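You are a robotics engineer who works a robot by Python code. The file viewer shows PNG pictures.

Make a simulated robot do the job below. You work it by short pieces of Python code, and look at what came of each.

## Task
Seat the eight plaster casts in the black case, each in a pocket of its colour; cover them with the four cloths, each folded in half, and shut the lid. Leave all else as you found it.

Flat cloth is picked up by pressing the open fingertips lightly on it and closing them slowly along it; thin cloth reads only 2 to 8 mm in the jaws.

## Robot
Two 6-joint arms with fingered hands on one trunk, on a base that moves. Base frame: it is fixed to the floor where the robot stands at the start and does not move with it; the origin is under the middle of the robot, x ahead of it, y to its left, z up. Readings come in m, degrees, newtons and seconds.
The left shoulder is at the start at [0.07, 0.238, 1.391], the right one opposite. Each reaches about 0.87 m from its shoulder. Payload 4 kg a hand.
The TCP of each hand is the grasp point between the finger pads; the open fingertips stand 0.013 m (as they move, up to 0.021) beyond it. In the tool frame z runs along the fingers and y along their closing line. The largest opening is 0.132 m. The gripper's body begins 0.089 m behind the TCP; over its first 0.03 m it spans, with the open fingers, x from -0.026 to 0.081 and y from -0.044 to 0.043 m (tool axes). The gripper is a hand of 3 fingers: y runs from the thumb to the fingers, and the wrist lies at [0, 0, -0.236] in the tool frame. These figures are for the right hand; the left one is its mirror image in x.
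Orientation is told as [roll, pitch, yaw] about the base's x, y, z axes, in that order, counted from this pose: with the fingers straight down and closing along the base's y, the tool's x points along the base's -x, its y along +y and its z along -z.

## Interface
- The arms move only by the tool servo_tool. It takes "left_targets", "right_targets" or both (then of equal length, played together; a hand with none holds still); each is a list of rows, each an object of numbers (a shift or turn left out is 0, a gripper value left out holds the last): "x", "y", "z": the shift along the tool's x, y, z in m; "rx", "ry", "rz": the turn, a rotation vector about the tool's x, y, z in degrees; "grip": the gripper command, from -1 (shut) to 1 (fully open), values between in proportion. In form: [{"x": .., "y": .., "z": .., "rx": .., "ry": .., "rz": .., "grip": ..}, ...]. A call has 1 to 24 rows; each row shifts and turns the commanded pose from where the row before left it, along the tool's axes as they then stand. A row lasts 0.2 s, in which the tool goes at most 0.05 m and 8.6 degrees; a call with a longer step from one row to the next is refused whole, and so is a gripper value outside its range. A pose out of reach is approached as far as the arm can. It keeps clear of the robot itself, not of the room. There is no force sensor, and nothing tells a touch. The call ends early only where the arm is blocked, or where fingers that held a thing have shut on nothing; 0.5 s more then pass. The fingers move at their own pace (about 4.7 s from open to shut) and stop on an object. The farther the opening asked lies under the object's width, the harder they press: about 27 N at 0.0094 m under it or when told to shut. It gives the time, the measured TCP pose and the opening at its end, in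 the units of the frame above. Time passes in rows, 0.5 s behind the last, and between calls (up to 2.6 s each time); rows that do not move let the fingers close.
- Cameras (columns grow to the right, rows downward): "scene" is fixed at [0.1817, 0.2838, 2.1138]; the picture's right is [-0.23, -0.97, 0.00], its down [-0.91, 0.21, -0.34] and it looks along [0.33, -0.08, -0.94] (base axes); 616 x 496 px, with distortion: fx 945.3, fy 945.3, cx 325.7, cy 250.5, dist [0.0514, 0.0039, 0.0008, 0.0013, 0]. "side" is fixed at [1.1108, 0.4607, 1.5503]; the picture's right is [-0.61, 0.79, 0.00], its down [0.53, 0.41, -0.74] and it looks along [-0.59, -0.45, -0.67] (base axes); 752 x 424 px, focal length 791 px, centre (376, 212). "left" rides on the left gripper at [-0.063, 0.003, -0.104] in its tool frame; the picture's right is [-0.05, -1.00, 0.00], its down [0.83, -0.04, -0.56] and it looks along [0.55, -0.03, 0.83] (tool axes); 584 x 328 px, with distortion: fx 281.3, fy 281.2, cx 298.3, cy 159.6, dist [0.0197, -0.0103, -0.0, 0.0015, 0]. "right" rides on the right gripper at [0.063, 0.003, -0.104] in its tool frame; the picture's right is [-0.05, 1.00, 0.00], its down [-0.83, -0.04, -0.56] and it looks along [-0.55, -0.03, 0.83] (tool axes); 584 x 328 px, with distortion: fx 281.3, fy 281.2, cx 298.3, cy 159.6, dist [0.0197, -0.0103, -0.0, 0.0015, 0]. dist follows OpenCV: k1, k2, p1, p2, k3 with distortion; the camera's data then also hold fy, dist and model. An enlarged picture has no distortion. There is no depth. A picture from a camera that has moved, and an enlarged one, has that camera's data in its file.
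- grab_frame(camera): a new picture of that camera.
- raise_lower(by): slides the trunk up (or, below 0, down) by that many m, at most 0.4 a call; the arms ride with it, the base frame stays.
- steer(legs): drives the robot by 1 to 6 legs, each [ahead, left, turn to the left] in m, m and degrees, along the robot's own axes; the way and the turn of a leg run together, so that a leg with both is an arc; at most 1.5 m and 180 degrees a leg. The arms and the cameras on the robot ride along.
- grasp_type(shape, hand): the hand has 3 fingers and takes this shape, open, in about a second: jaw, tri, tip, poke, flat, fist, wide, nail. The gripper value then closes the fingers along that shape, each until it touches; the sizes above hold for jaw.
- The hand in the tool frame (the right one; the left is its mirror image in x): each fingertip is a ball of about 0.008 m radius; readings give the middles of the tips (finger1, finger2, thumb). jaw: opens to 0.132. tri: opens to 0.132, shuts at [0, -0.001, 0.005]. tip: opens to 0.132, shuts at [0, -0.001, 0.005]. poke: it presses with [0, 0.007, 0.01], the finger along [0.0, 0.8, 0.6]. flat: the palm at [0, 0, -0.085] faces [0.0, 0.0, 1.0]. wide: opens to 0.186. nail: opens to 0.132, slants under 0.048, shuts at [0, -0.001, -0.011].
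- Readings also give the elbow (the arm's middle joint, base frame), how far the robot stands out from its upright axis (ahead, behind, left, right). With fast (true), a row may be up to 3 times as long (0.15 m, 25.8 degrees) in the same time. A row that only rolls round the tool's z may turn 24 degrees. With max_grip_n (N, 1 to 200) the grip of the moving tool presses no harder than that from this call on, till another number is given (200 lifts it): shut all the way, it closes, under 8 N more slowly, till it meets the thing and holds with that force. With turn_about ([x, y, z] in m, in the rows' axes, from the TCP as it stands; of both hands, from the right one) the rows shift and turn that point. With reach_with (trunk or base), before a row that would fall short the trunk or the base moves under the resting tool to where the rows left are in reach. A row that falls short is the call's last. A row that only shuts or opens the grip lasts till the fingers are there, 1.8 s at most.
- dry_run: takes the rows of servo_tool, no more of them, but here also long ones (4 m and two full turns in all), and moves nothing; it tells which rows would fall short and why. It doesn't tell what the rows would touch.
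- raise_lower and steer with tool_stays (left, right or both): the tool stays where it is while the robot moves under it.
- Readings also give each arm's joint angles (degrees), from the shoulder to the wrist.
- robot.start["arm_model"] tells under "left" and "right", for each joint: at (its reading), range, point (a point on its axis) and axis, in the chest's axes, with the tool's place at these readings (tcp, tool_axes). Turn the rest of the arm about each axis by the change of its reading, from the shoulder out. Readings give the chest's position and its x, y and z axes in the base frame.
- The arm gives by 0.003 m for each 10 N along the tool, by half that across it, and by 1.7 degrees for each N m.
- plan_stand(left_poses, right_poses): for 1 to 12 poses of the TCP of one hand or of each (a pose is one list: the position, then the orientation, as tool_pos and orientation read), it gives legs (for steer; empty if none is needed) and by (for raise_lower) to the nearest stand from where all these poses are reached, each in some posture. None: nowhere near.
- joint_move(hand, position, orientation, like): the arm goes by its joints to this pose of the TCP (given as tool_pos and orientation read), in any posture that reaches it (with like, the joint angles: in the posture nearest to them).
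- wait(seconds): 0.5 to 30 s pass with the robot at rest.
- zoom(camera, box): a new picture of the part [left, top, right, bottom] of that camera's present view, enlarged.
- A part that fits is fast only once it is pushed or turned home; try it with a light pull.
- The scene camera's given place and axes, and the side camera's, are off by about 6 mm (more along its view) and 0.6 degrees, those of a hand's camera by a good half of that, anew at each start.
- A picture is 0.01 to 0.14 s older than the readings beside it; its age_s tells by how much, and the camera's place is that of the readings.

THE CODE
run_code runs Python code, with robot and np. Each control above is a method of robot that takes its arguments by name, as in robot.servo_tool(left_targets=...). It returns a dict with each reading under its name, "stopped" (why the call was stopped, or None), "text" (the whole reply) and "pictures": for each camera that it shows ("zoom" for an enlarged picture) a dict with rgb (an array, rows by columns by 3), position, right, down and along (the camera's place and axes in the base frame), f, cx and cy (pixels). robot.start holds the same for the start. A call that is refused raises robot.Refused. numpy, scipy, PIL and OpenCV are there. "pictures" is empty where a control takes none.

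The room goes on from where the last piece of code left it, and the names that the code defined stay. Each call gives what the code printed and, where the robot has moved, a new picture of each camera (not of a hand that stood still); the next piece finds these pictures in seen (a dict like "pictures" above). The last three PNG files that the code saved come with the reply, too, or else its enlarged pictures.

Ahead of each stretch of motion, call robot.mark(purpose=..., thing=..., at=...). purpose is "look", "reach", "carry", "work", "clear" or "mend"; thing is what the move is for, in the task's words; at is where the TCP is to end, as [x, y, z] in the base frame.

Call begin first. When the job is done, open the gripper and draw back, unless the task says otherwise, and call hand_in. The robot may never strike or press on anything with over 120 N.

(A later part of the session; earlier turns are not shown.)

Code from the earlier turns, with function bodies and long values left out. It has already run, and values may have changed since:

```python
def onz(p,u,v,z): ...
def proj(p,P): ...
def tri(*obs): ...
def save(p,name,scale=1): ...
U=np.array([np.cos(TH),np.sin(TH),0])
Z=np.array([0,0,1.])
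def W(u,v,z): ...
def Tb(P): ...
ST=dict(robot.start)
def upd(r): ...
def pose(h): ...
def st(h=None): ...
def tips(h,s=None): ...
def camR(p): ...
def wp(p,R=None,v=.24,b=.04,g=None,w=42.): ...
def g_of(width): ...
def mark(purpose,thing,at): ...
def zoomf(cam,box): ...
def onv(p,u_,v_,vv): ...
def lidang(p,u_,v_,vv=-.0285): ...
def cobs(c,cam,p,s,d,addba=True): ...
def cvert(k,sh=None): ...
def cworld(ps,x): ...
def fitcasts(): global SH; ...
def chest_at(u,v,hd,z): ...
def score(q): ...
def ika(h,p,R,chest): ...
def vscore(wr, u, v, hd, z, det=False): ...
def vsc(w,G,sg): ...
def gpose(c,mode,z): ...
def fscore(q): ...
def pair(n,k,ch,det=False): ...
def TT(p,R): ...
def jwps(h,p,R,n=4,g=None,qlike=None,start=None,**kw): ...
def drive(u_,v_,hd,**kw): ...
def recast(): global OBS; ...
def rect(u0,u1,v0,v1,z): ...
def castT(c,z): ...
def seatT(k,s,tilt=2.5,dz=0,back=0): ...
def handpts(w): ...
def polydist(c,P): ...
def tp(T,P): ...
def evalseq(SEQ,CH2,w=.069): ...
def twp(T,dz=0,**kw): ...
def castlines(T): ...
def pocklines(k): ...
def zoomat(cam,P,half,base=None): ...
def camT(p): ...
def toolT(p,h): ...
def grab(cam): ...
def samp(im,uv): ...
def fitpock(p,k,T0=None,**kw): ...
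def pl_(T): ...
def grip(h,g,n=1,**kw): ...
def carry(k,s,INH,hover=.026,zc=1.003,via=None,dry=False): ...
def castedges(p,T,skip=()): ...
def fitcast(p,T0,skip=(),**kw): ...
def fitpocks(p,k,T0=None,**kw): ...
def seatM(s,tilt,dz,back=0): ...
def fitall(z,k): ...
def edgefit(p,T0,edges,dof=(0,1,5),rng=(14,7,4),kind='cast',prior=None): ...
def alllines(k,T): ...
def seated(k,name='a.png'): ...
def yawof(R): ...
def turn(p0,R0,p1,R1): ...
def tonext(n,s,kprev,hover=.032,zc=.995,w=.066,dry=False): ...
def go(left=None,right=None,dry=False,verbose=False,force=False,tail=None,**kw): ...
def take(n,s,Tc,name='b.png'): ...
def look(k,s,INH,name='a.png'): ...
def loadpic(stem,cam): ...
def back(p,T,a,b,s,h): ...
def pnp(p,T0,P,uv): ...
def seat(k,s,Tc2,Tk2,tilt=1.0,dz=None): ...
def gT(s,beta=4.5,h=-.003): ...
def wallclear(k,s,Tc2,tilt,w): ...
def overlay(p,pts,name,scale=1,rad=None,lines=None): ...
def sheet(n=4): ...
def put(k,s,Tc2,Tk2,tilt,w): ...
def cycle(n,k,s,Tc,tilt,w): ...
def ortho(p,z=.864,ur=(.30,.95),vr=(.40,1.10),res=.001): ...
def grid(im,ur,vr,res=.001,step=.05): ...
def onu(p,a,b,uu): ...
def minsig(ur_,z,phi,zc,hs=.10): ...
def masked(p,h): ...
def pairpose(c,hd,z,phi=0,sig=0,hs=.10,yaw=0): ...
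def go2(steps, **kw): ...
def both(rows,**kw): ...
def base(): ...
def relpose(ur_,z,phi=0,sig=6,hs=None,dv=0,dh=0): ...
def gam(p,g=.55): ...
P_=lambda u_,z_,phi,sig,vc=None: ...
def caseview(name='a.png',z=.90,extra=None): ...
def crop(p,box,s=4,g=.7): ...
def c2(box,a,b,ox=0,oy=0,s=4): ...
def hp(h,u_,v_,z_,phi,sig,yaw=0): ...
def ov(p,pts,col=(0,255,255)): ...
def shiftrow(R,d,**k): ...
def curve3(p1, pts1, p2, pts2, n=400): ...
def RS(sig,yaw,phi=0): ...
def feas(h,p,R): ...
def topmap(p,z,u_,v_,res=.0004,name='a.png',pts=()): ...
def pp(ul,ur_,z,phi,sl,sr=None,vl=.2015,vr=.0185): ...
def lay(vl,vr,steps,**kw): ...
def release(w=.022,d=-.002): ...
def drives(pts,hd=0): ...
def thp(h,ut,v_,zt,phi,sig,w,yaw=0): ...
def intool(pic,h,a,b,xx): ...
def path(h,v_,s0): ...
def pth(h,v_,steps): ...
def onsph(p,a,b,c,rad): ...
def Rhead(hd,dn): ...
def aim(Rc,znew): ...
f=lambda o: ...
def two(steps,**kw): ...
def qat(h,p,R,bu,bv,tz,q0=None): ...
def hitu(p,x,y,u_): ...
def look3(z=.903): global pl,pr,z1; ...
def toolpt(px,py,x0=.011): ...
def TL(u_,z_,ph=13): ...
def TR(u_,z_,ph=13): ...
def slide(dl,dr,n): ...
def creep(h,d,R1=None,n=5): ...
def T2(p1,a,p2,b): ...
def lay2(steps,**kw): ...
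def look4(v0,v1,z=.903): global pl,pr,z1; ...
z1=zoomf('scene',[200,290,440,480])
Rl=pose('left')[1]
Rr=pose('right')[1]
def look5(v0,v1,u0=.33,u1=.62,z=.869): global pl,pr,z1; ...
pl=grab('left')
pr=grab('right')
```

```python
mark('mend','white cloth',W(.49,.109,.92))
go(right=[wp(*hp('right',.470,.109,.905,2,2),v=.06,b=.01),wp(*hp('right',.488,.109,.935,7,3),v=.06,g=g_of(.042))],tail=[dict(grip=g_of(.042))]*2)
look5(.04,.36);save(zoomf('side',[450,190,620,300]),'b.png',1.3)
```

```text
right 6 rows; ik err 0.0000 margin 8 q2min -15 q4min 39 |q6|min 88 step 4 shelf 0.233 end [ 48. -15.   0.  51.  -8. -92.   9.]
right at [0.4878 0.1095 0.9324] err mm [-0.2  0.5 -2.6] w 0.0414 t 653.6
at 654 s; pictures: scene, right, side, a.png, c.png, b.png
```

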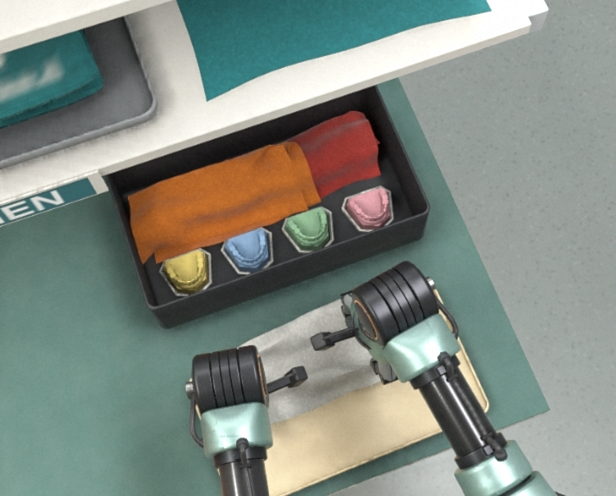

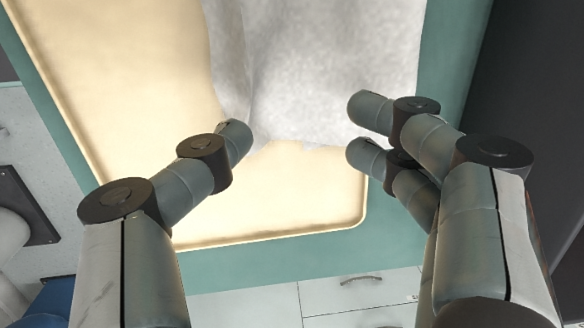

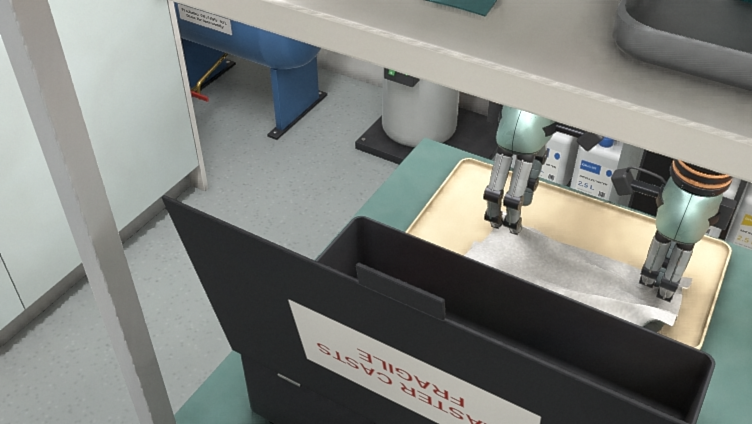

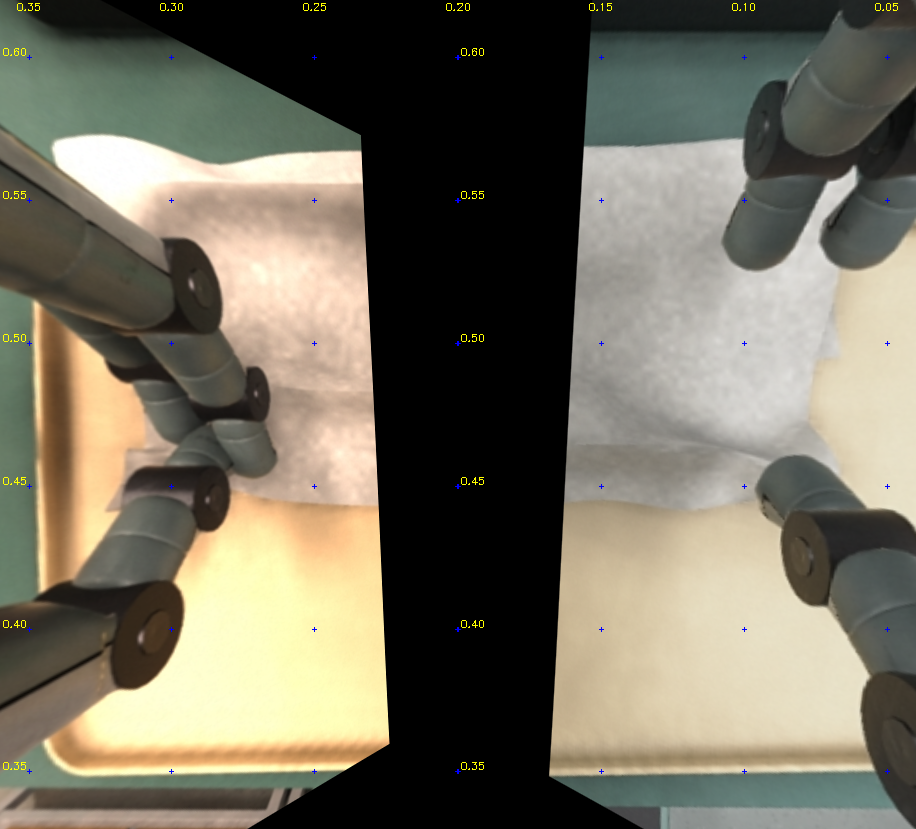

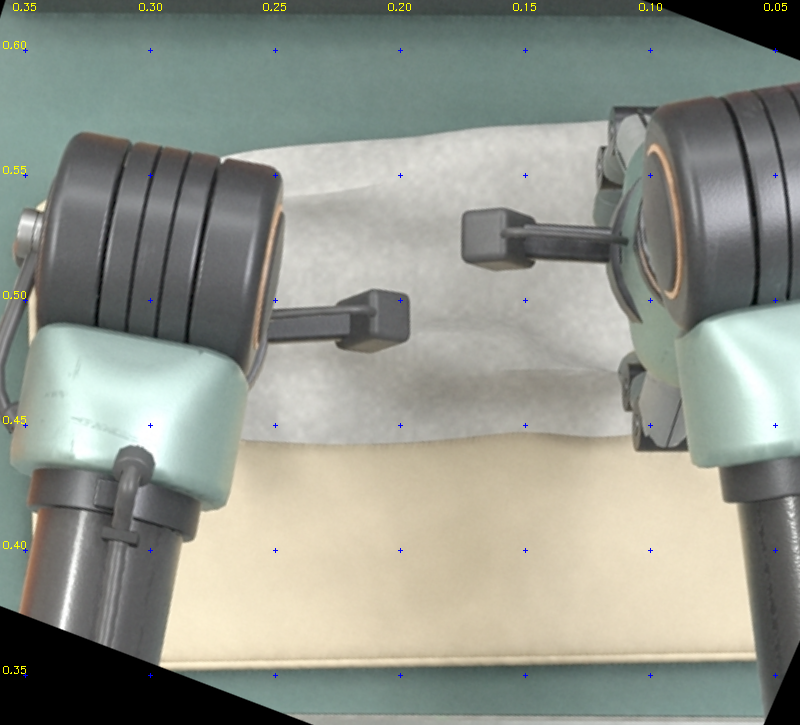

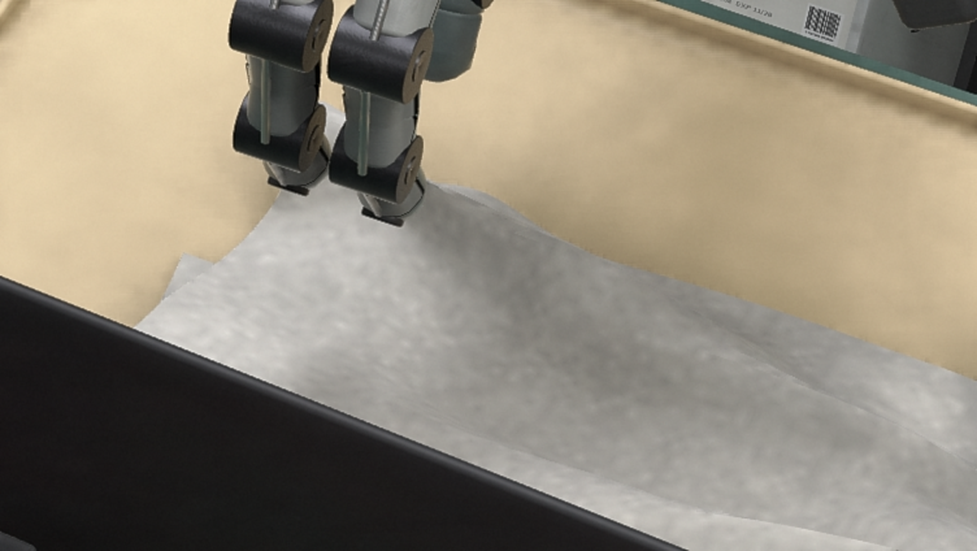

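```python
mark('mend','white cloth',W(.4745,.107,.878))
go(right=[wp(*hp('right',.4745,.107,.90,1,2),v=.06,b=.01,g=g_of(.027)),wp(*hp('right',.4745,.107,.8775,0,1),v=.04)])
print(Tb(tips('right')).round(4));pr0=grab('right')
grip('right',-1,3)
pr=grab('right');save(np.vstack([pr0['rgb'],pr['rgb']]),'b.png',1.7);save(zoomf('side',[450,190,620,300]),'a.png',1.3)
```

```text
right 6 rows; ik err 0.0000 margin 8 q2min -15 q4min 28 |q6|min 84 step 4 shelf 0.240 end [ 55. -14.   0.  28.  -7. -84.  12.]
right at [0.476  0.1071 0.8802] err mm [1.5 0.1 2.7] w 0.0274 t 655.2
[[0.4966 0.119  0.8759]
 [0.4968 0.0947 0.8749]
 [0.4528 0.1072 0.8753]]
right w 0.0 t 658.0 [[0.0124, -0.0015, 0.0043], [-0.0119, 0.0024, 0.0048], [0.0004, -0.0095, 0.003]]
at 658 s; pictures: scene, right, side, b.png, a.png
```

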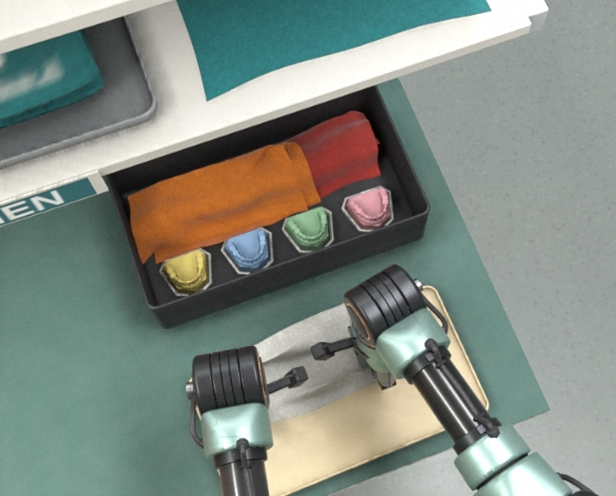

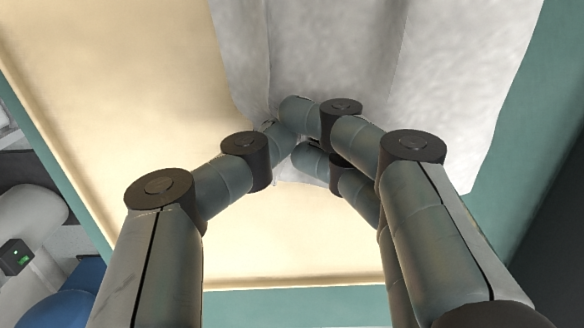

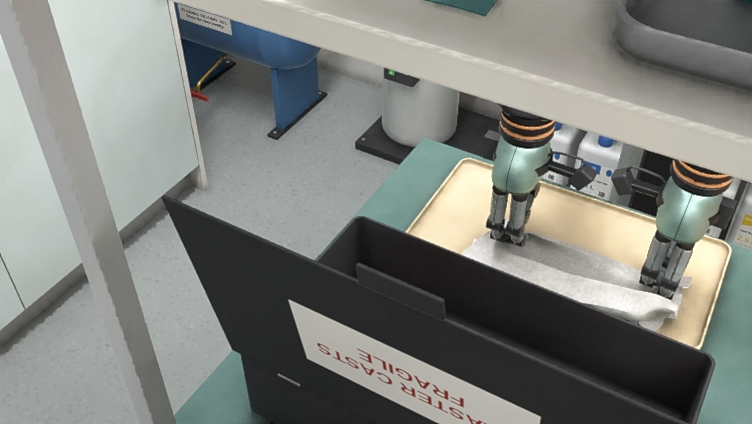

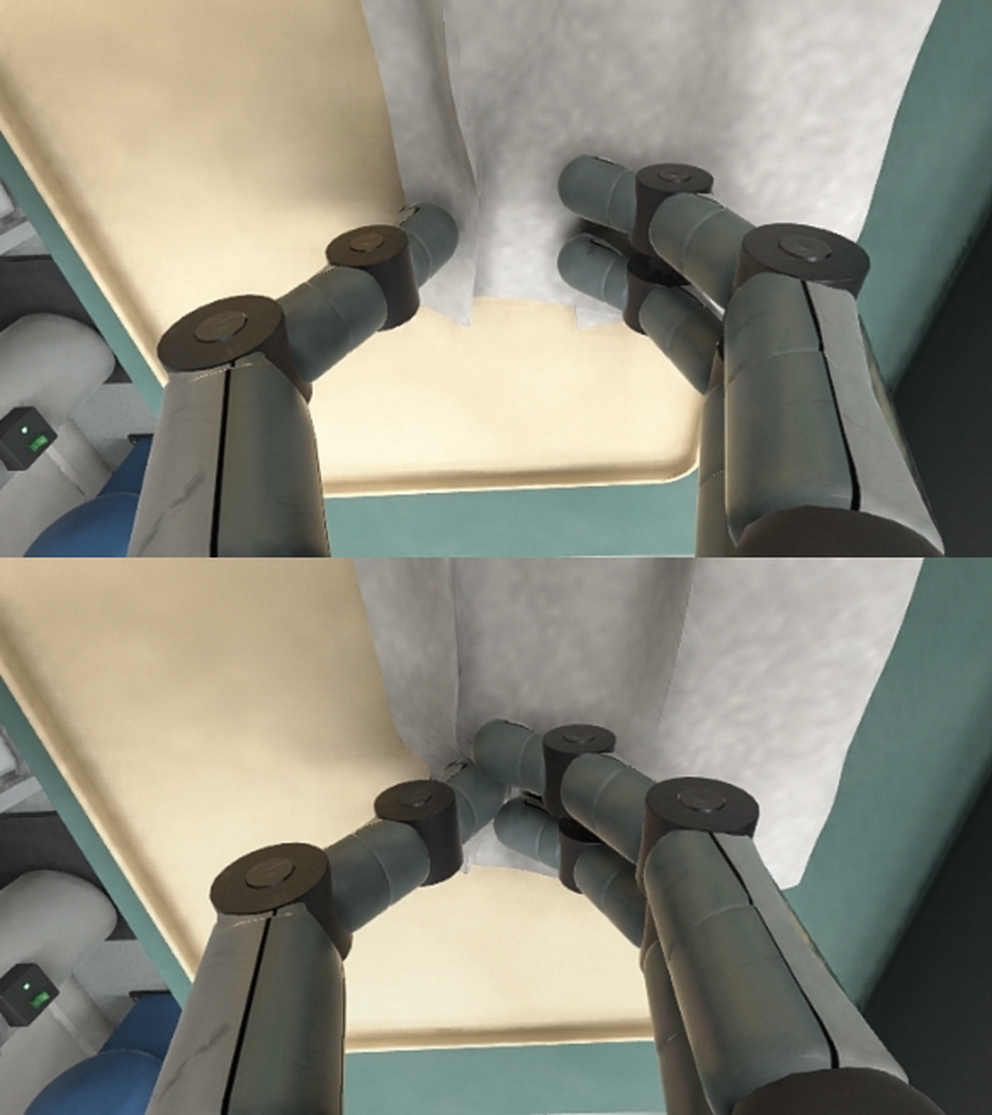

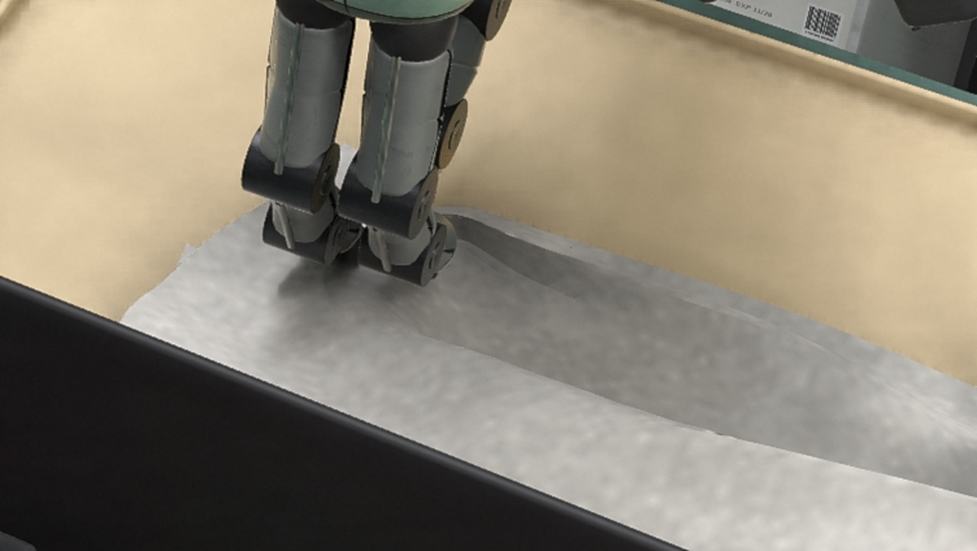

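```python
st()
import inspect
for c in ['scene','side','left','right']:
    p=grab(c)
    save(p,c+'_now.png',1.5) if c!='scene' else None
```

```text
left T [0.4591 0.283  0.8787] ori [1.0, -1.2, -82.8] w 0.0 q [46.3, -15.0, 0.0, 44.0, -9.4, -90.0, 10.7]
right T [0.4753 0.1073 0.8809] ori [0.2, 1.4, -82.6] w 0.0 q [53.3, -13.6, 0.0, 32.4, -6.8, -85.8, 11.3]
t 658.0 base [-0.1913, 0.1721, 7.1] chest [-0.1919, 0.1738, 1.3303]
at 658 s; pictures: side_now.png, left_now.png, right_now.png
```

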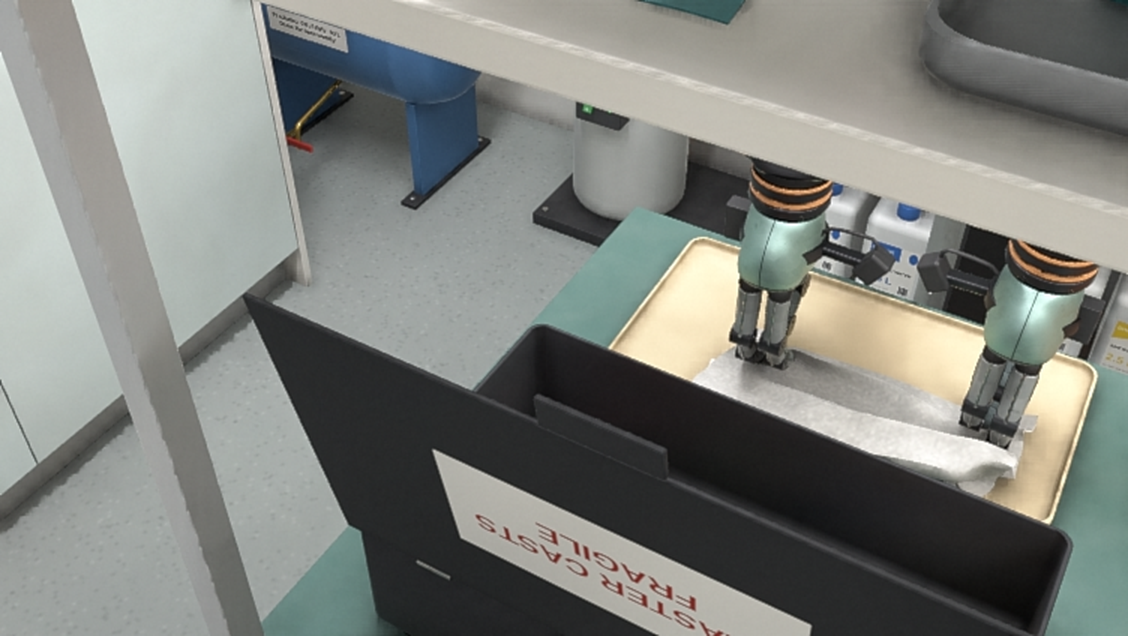

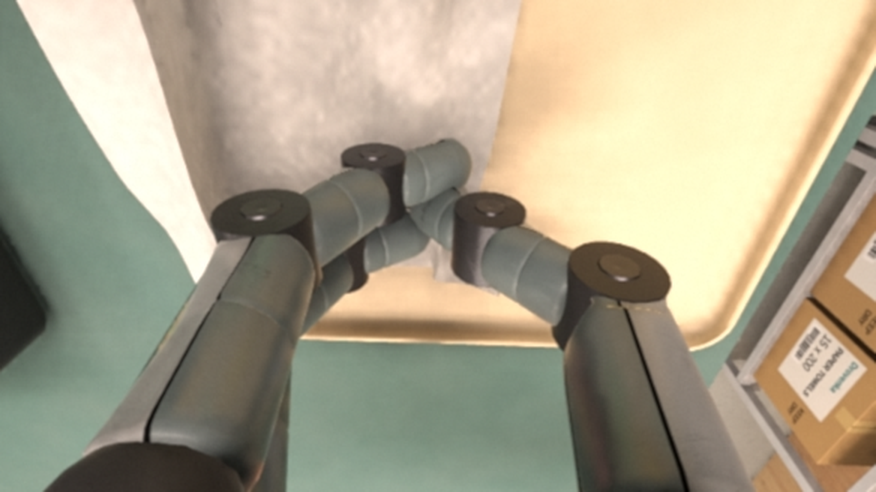

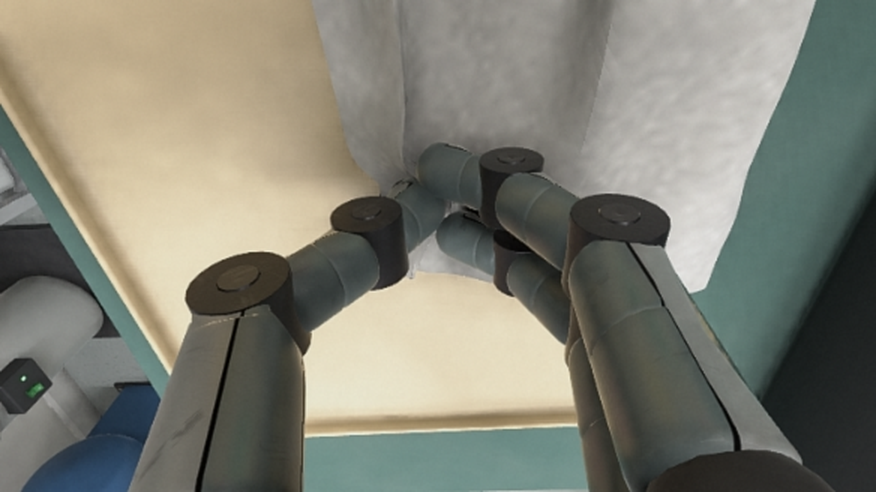

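```python
print(hp('left',0.46,0.283,0.91,1,1))
print(wp(*hp('left',0.46,0.283,0.91,1,1)))
import dis
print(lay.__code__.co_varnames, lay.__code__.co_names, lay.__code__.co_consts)
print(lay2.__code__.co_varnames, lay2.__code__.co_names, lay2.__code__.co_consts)
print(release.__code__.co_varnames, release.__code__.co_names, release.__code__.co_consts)
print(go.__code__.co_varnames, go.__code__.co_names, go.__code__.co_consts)
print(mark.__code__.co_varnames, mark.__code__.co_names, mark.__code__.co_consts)
```

```text
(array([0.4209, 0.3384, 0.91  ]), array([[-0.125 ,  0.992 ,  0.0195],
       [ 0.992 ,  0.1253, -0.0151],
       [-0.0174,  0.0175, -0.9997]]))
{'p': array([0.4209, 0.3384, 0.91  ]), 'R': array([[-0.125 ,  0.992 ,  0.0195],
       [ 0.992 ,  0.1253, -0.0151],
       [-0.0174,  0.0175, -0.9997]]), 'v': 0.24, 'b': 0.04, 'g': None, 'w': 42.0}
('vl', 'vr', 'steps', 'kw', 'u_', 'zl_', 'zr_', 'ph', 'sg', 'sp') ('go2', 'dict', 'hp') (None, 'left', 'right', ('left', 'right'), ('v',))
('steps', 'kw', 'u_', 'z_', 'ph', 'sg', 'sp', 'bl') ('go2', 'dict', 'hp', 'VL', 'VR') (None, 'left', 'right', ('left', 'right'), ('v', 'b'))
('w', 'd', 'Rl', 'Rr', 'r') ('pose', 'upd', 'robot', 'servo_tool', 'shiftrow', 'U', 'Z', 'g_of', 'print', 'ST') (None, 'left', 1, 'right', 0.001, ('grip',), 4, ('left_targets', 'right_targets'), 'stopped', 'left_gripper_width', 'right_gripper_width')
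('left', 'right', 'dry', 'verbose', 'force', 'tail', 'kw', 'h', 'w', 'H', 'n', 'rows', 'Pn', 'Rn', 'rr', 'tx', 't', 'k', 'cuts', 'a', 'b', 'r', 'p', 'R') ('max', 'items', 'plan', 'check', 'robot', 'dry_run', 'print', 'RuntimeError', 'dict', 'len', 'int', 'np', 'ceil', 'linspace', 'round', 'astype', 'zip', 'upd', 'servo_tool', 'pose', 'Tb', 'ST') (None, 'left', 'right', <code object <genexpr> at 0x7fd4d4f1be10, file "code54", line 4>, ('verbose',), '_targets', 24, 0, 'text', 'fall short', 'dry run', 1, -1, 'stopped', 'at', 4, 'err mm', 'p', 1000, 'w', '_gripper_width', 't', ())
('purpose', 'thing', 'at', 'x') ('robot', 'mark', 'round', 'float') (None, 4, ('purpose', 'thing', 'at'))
at 658 s; pictures: none, as the robot has not moved
```

```python
mark('mend','white cloth',W(0.485,0.107,0.917))
go(left=[wp(*hp('left',0.47,0.283,0.917,2,2),v=.08)], right=[wp(*hp('right',0.485,0.109,0.917,2,2),v=.08)])
st()
```

```text
left 3 rows; ik err 0.0000 margin 8 q2min -15 q4min 43 |q6|min 91 step 2 shelf 0.245 end [ 49. -15.   0.  46.  -8. -94.  10.]
right 3 rows; ik err 0.0000 margin 9 q2min -14 q4min 32 |q6|min 86 step 3 shelf 0.237 end [ 54. -14.   0.  37.  -7. -89.  11.]
left at [0.4706 0.2827 0.9156] err mm [ 0.6 -0.3 -1.4] w 0.0 t 659.1
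right at [0.4851 0.1086 0.9141] err mm [ 0.1 -0.4 -2.9] w 0.0 t 659.1
left T [0.4706 0.2827 0.9156] ori [2.1, -1.6, -82.8] w 0.0 q [47.8, -15.3, 0.0, 48.3, -9.1, -94.5, 10.2]
right T [0.4851 0.1086 0.9141] ori [1.7, 1.7, -82.6] w 0.0 q [52.7, -14.0, 0.0, 39.6, -7.1, -90.9, 10.7]
t 659.1 base [-0.1912, 0.1721, 7.1] chest [-0.1901, 0.174, 1.3303]
at 659 s; pictures: scene, right, left, side
```

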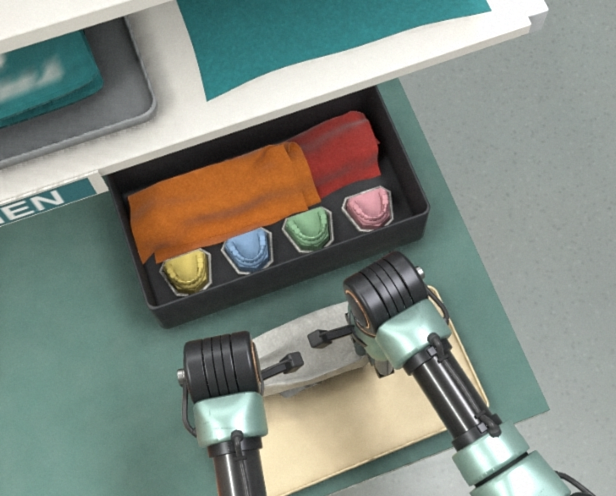

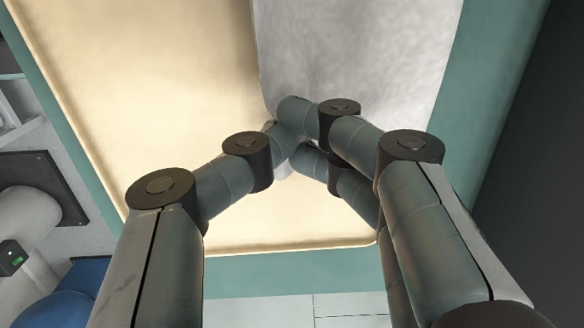

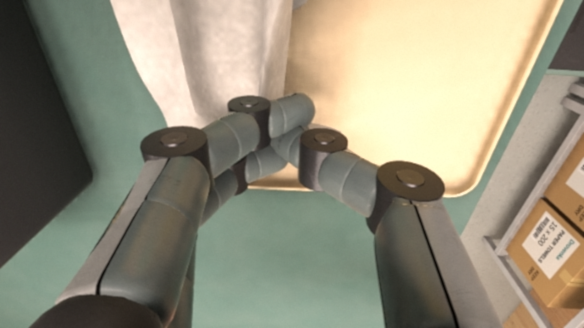

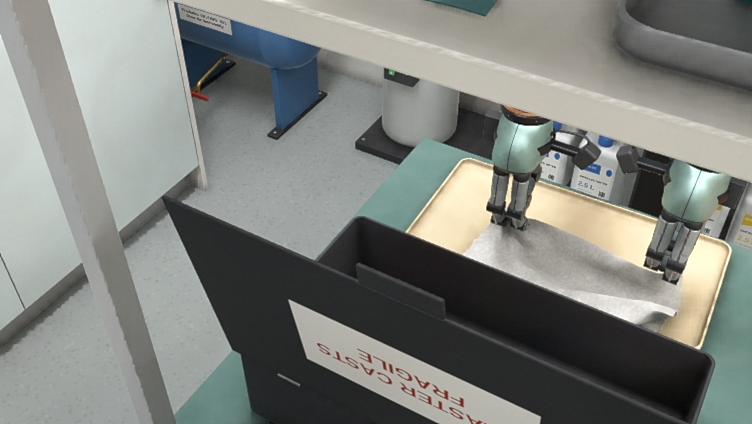

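```python
z=zoomf('side',[450,170,730,350]); save(z,'z1.png',1) 
save(seen['left'],'l.png',2); save(seen['right'],'r.png',2)
for u_,z_,ph,sg in [(0.52,0.99,8,5),(0.575,1.085,20,8),(0.56,1.085,20,8)]:
    for h,v_ in [('left',0.282),('right',0.110)]:
        print(h,u_,z_,feas(h,*hp(h,u_,v_,z_,ph,sg)))
```

```text
left 0.52 0.99 (True, array([ 57., -13.,   0.,  44.,  -4., -93.,  10.]))
right 0.52 0.99 (True, array([ 57., -13.,   0.,  44.,  -4., -93.,  10.]))
left 0.575 1.085 (True, array([ 64., -12.,   0.,  46.,  -1., -90.,   8.]))
right 0.575 1.085 (True, array([ 64., -12.,   0.,  47.,  -1., -90.,   9.]))
left 0.56 1.085 (True, array([ 60., -13.,   0.,  54.,  -2., -94.,   8.]))
right 0.56 1.085 (True, array([ 60., -13.,   0.,  54.,  -2., -94.,   8.]))
at 660 s; pictures: scene, side, z1.png, l.png, r.png
```

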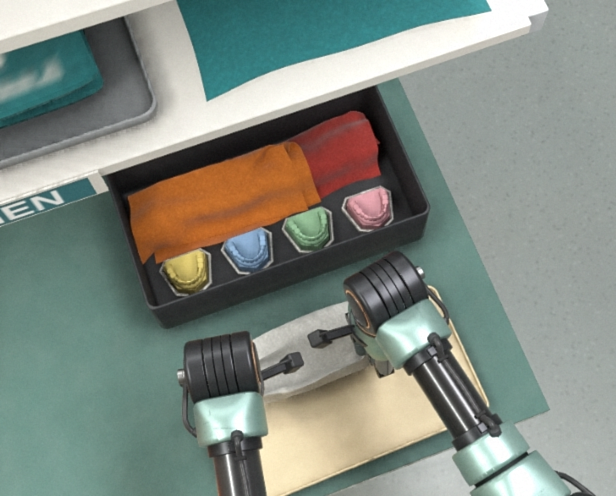

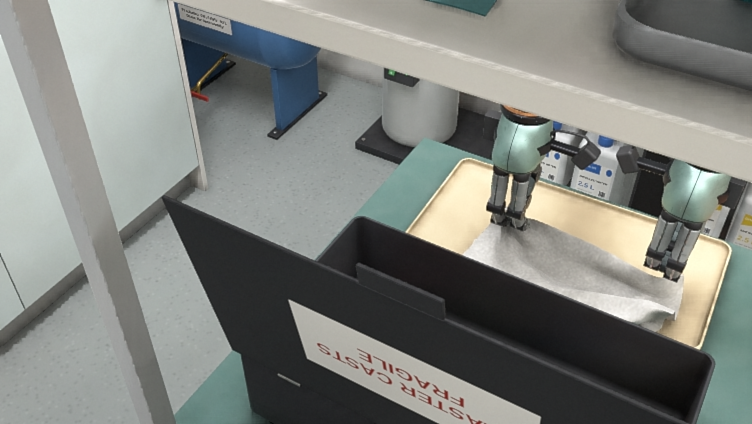

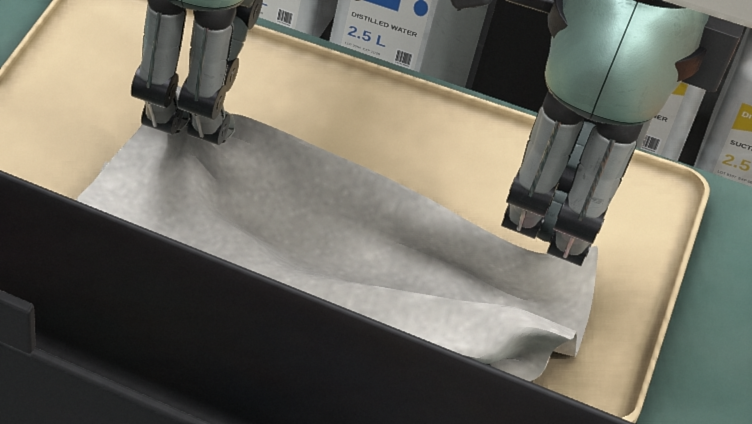

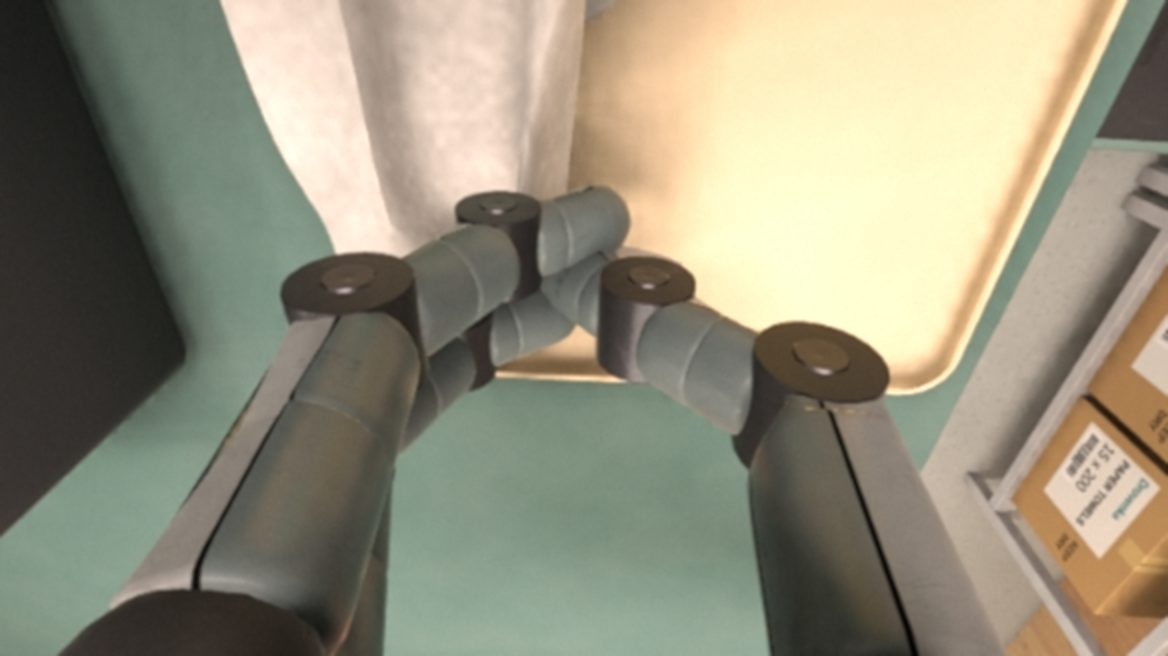

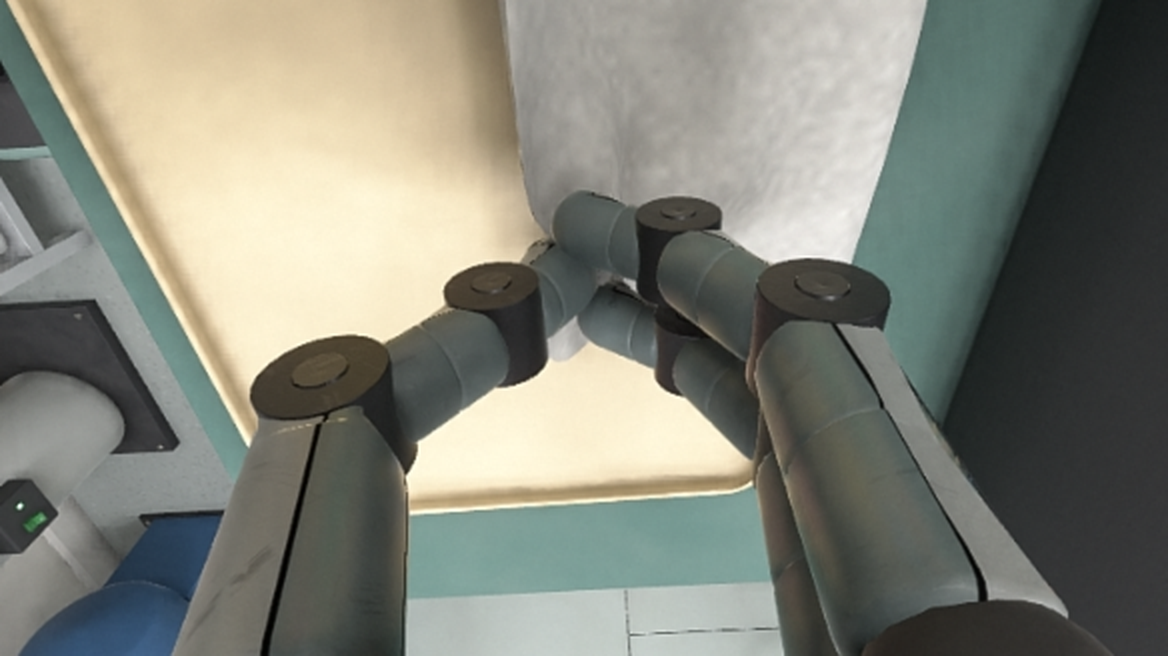

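```python
mark('mend','white cloth',W(0.57,0.111,1.09))
go(left=[wp(*hp('left',0.525,0.283,0.99,8,5),v=.11),wp(*hp('left',0.57,0.283,1.09,19,8),v=.11)], right=[wp(*hp('right',0.53,0.111,0.99,8,5),v=.11),wp(*hp('right',0.57,0.111,1.09,19,8),v=.11)])
st()
z=zoomf('side',[450,90,750,350]); save(z,'z1.png',1)
```

```text
left 10 rows; ik err 0.0000 margin 8 q2min -15 q4min 43 |q6|min 92 step 2 shelf 0.115 end [ 64. -12.   0.  47.  -1. -92.   9.]
right 10 rows; ik err 0.0000 margin 9 q2min -14 q4min 37 |q6|min 90 step 2 shelf 0.115 end [ 64. -12.   0.  47.  -1. -92.   9.]
left at [0.5701 0.2838 1.0905] err mm [0.1 0.8 0.5] w 0.0044 t 662.5
right at [0.5695 0.1101 1.0902] err mm [-0.5 -0.9  0.2] w 0.0 t 662.5
left T [0.5701 0.2838 1.0905] ori [19.1, -7.6, -85.5] w 0.0044 q [63.4, -12.5, 0.0, 49.5, -0.9, -93.2, 8.5]
right T [0.5695 0.1101 1.0902] ori [19.2, 7.6, -80.4] w 0.0 q [62.9, -12.4, 0.0, 50.4, -1.1, -93.5, 8.9]
t 662.5 base [-0.1912, 0.1721, 7.1] chest [-0.1896, 0.1741, 1.3303]
at 663 s; pictures: scene, right, left, side, z1.png
```

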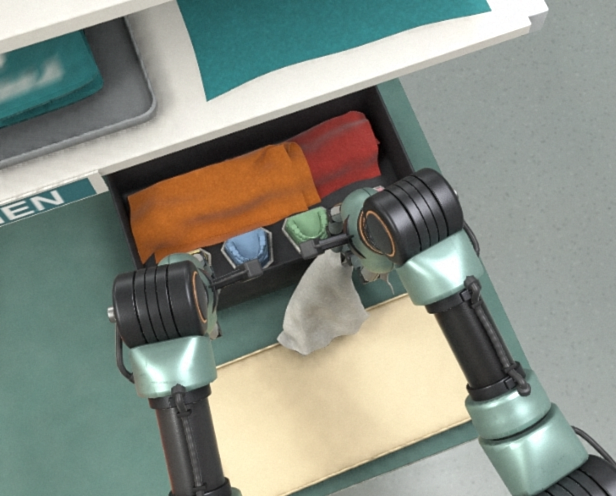

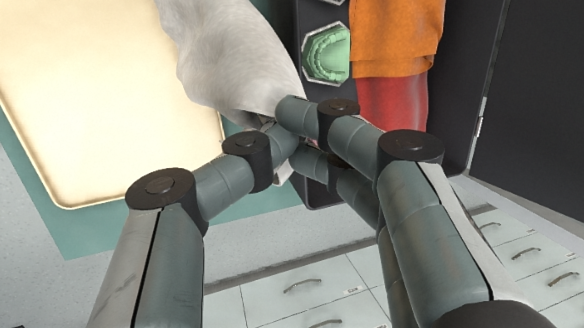

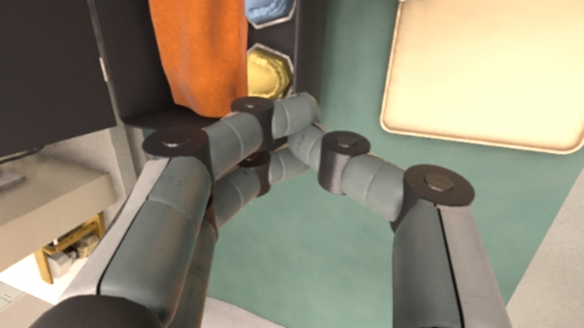

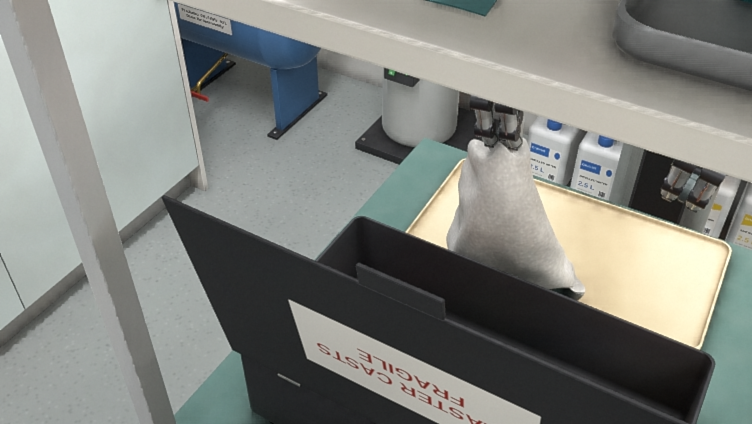

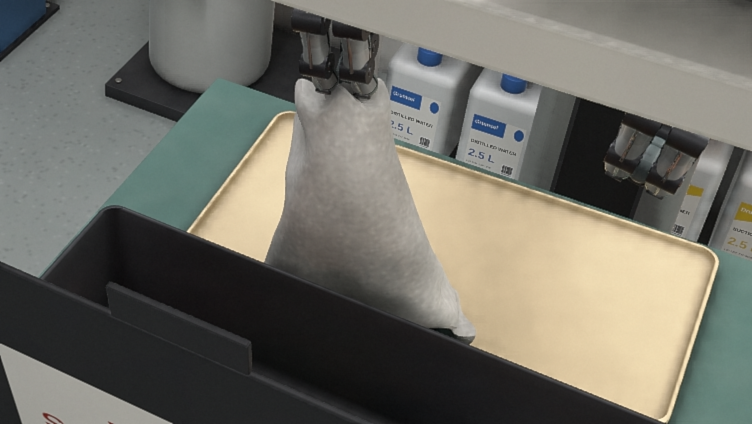

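```python
zs=zoomf('scene',[250,225,410,375]); save(zs,'z1.png',1.4)
zd=zoomf('side',[430,120,620,320]); save(zd,'z2.png',1.4)
zr=zoomf('right',[120,0,360,200]); save(zr,'z3.png',1.4)
print(zs['rgb'].shape, zd['rgb'].shape, zr['rgb'].shape)
```

```text
(500, 616, 3) (424, 752, 3) (327, 584, 3)
at 666 s; pictures: z1.png, z2.png, z3.png
```

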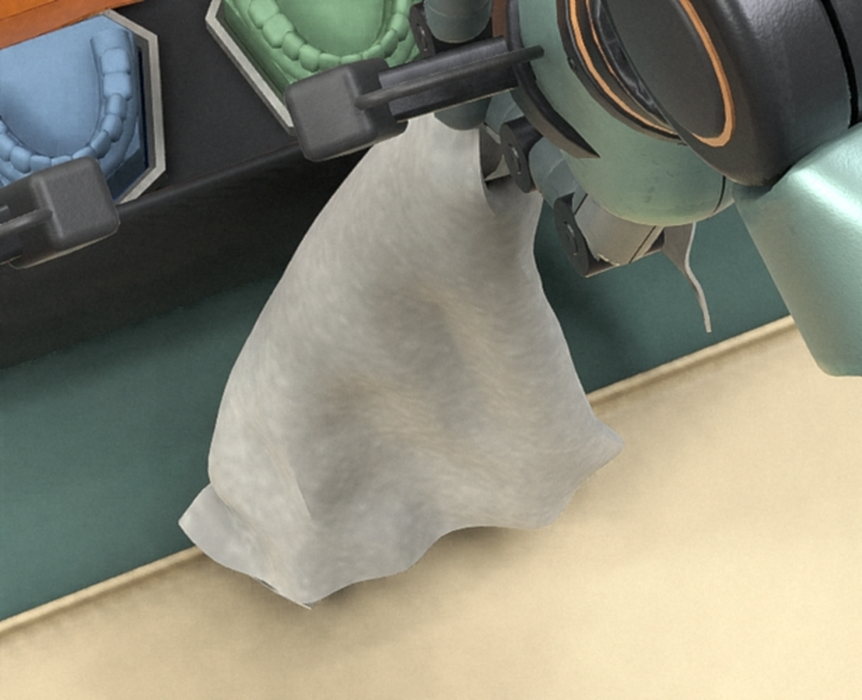

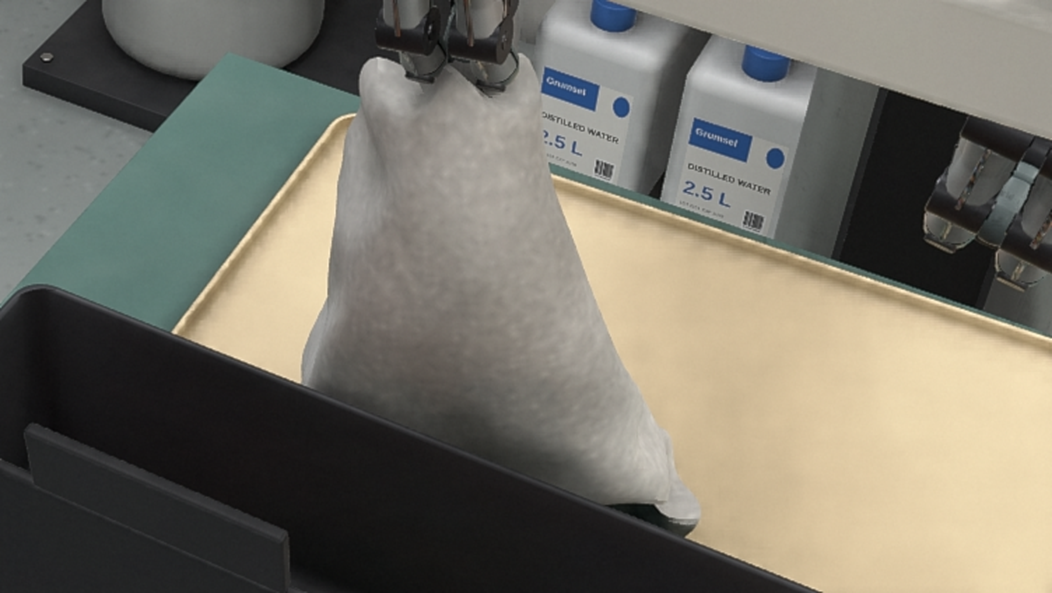

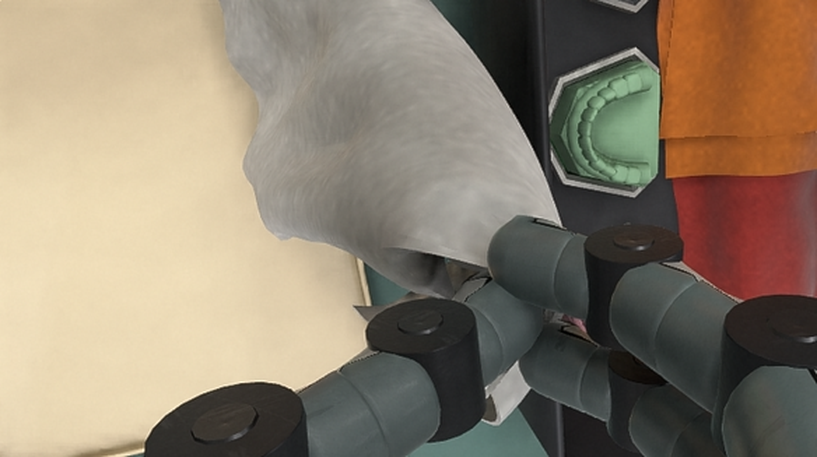

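```python
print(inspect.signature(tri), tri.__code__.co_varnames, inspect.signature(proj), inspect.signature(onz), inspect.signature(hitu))
def rayT(pic,x,y):
    d=np.array(pic['along'])+ (x-pic['cx'])/pic['f']*np.array(pic['right'])+(y-pic['cy'])/pic['f']*np.array(pic['down'])
    return np.array(pic['position']), d/np.linalg.norm(d)
def tri2(*obs):
    A=np.zeros((3,3));b=np.zeros(3);L=[]
    for pic,x,y in obs:
        o,d=rayT(pic,x,y); M=np.eye(3)-np.outer(d,d); A+=M; b+=M@o; L.append((o,M))
    P=np.linalg.solve(A,b)
    return np.round(Tb(P),4), [round(float(np.linalg.norm(M@(P-o)))*1000,1) for o,M in L]
s=1.4
for nm,a,b in [('A?',(622,440),(280,238)),('A2',(622,440),(243,165)),('w',(548,525),(243,165)),('w2',(440,540),(259,105)),('C',(708,331),(355,305)),('hemtop',(488,205),(385,248))]:
    print(nm,tri2((zs,a[0]/s,a[1]/s),(zr,b[0]/s,b[1]/s)))
for nm,a,b in [('B',(180,522),(698,522)),('B2',(310,605),(698,522)),('B3',(212,485),(668,500))]:
    print(nm,tri2((zs,a[0]/s,a[1]/s),(zd,b[0]/s,b[1]/s)))
save(gam(zr,1.0) if False else zr,'z3.png',2)
```

```text
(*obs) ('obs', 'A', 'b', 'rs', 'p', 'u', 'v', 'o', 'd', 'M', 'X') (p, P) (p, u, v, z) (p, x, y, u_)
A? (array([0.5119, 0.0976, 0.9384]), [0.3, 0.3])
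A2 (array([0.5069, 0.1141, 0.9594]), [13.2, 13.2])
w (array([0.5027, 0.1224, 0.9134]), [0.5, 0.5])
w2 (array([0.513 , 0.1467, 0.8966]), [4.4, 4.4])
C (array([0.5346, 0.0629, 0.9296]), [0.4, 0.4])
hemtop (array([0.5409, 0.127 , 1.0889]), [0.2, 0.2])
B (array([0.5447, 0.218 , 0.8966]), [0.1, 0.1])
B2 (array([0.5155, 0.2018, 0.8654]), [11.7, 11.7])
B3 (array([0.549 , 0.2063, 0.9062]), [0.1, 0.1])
at 666 s; pictures: z3.png
```

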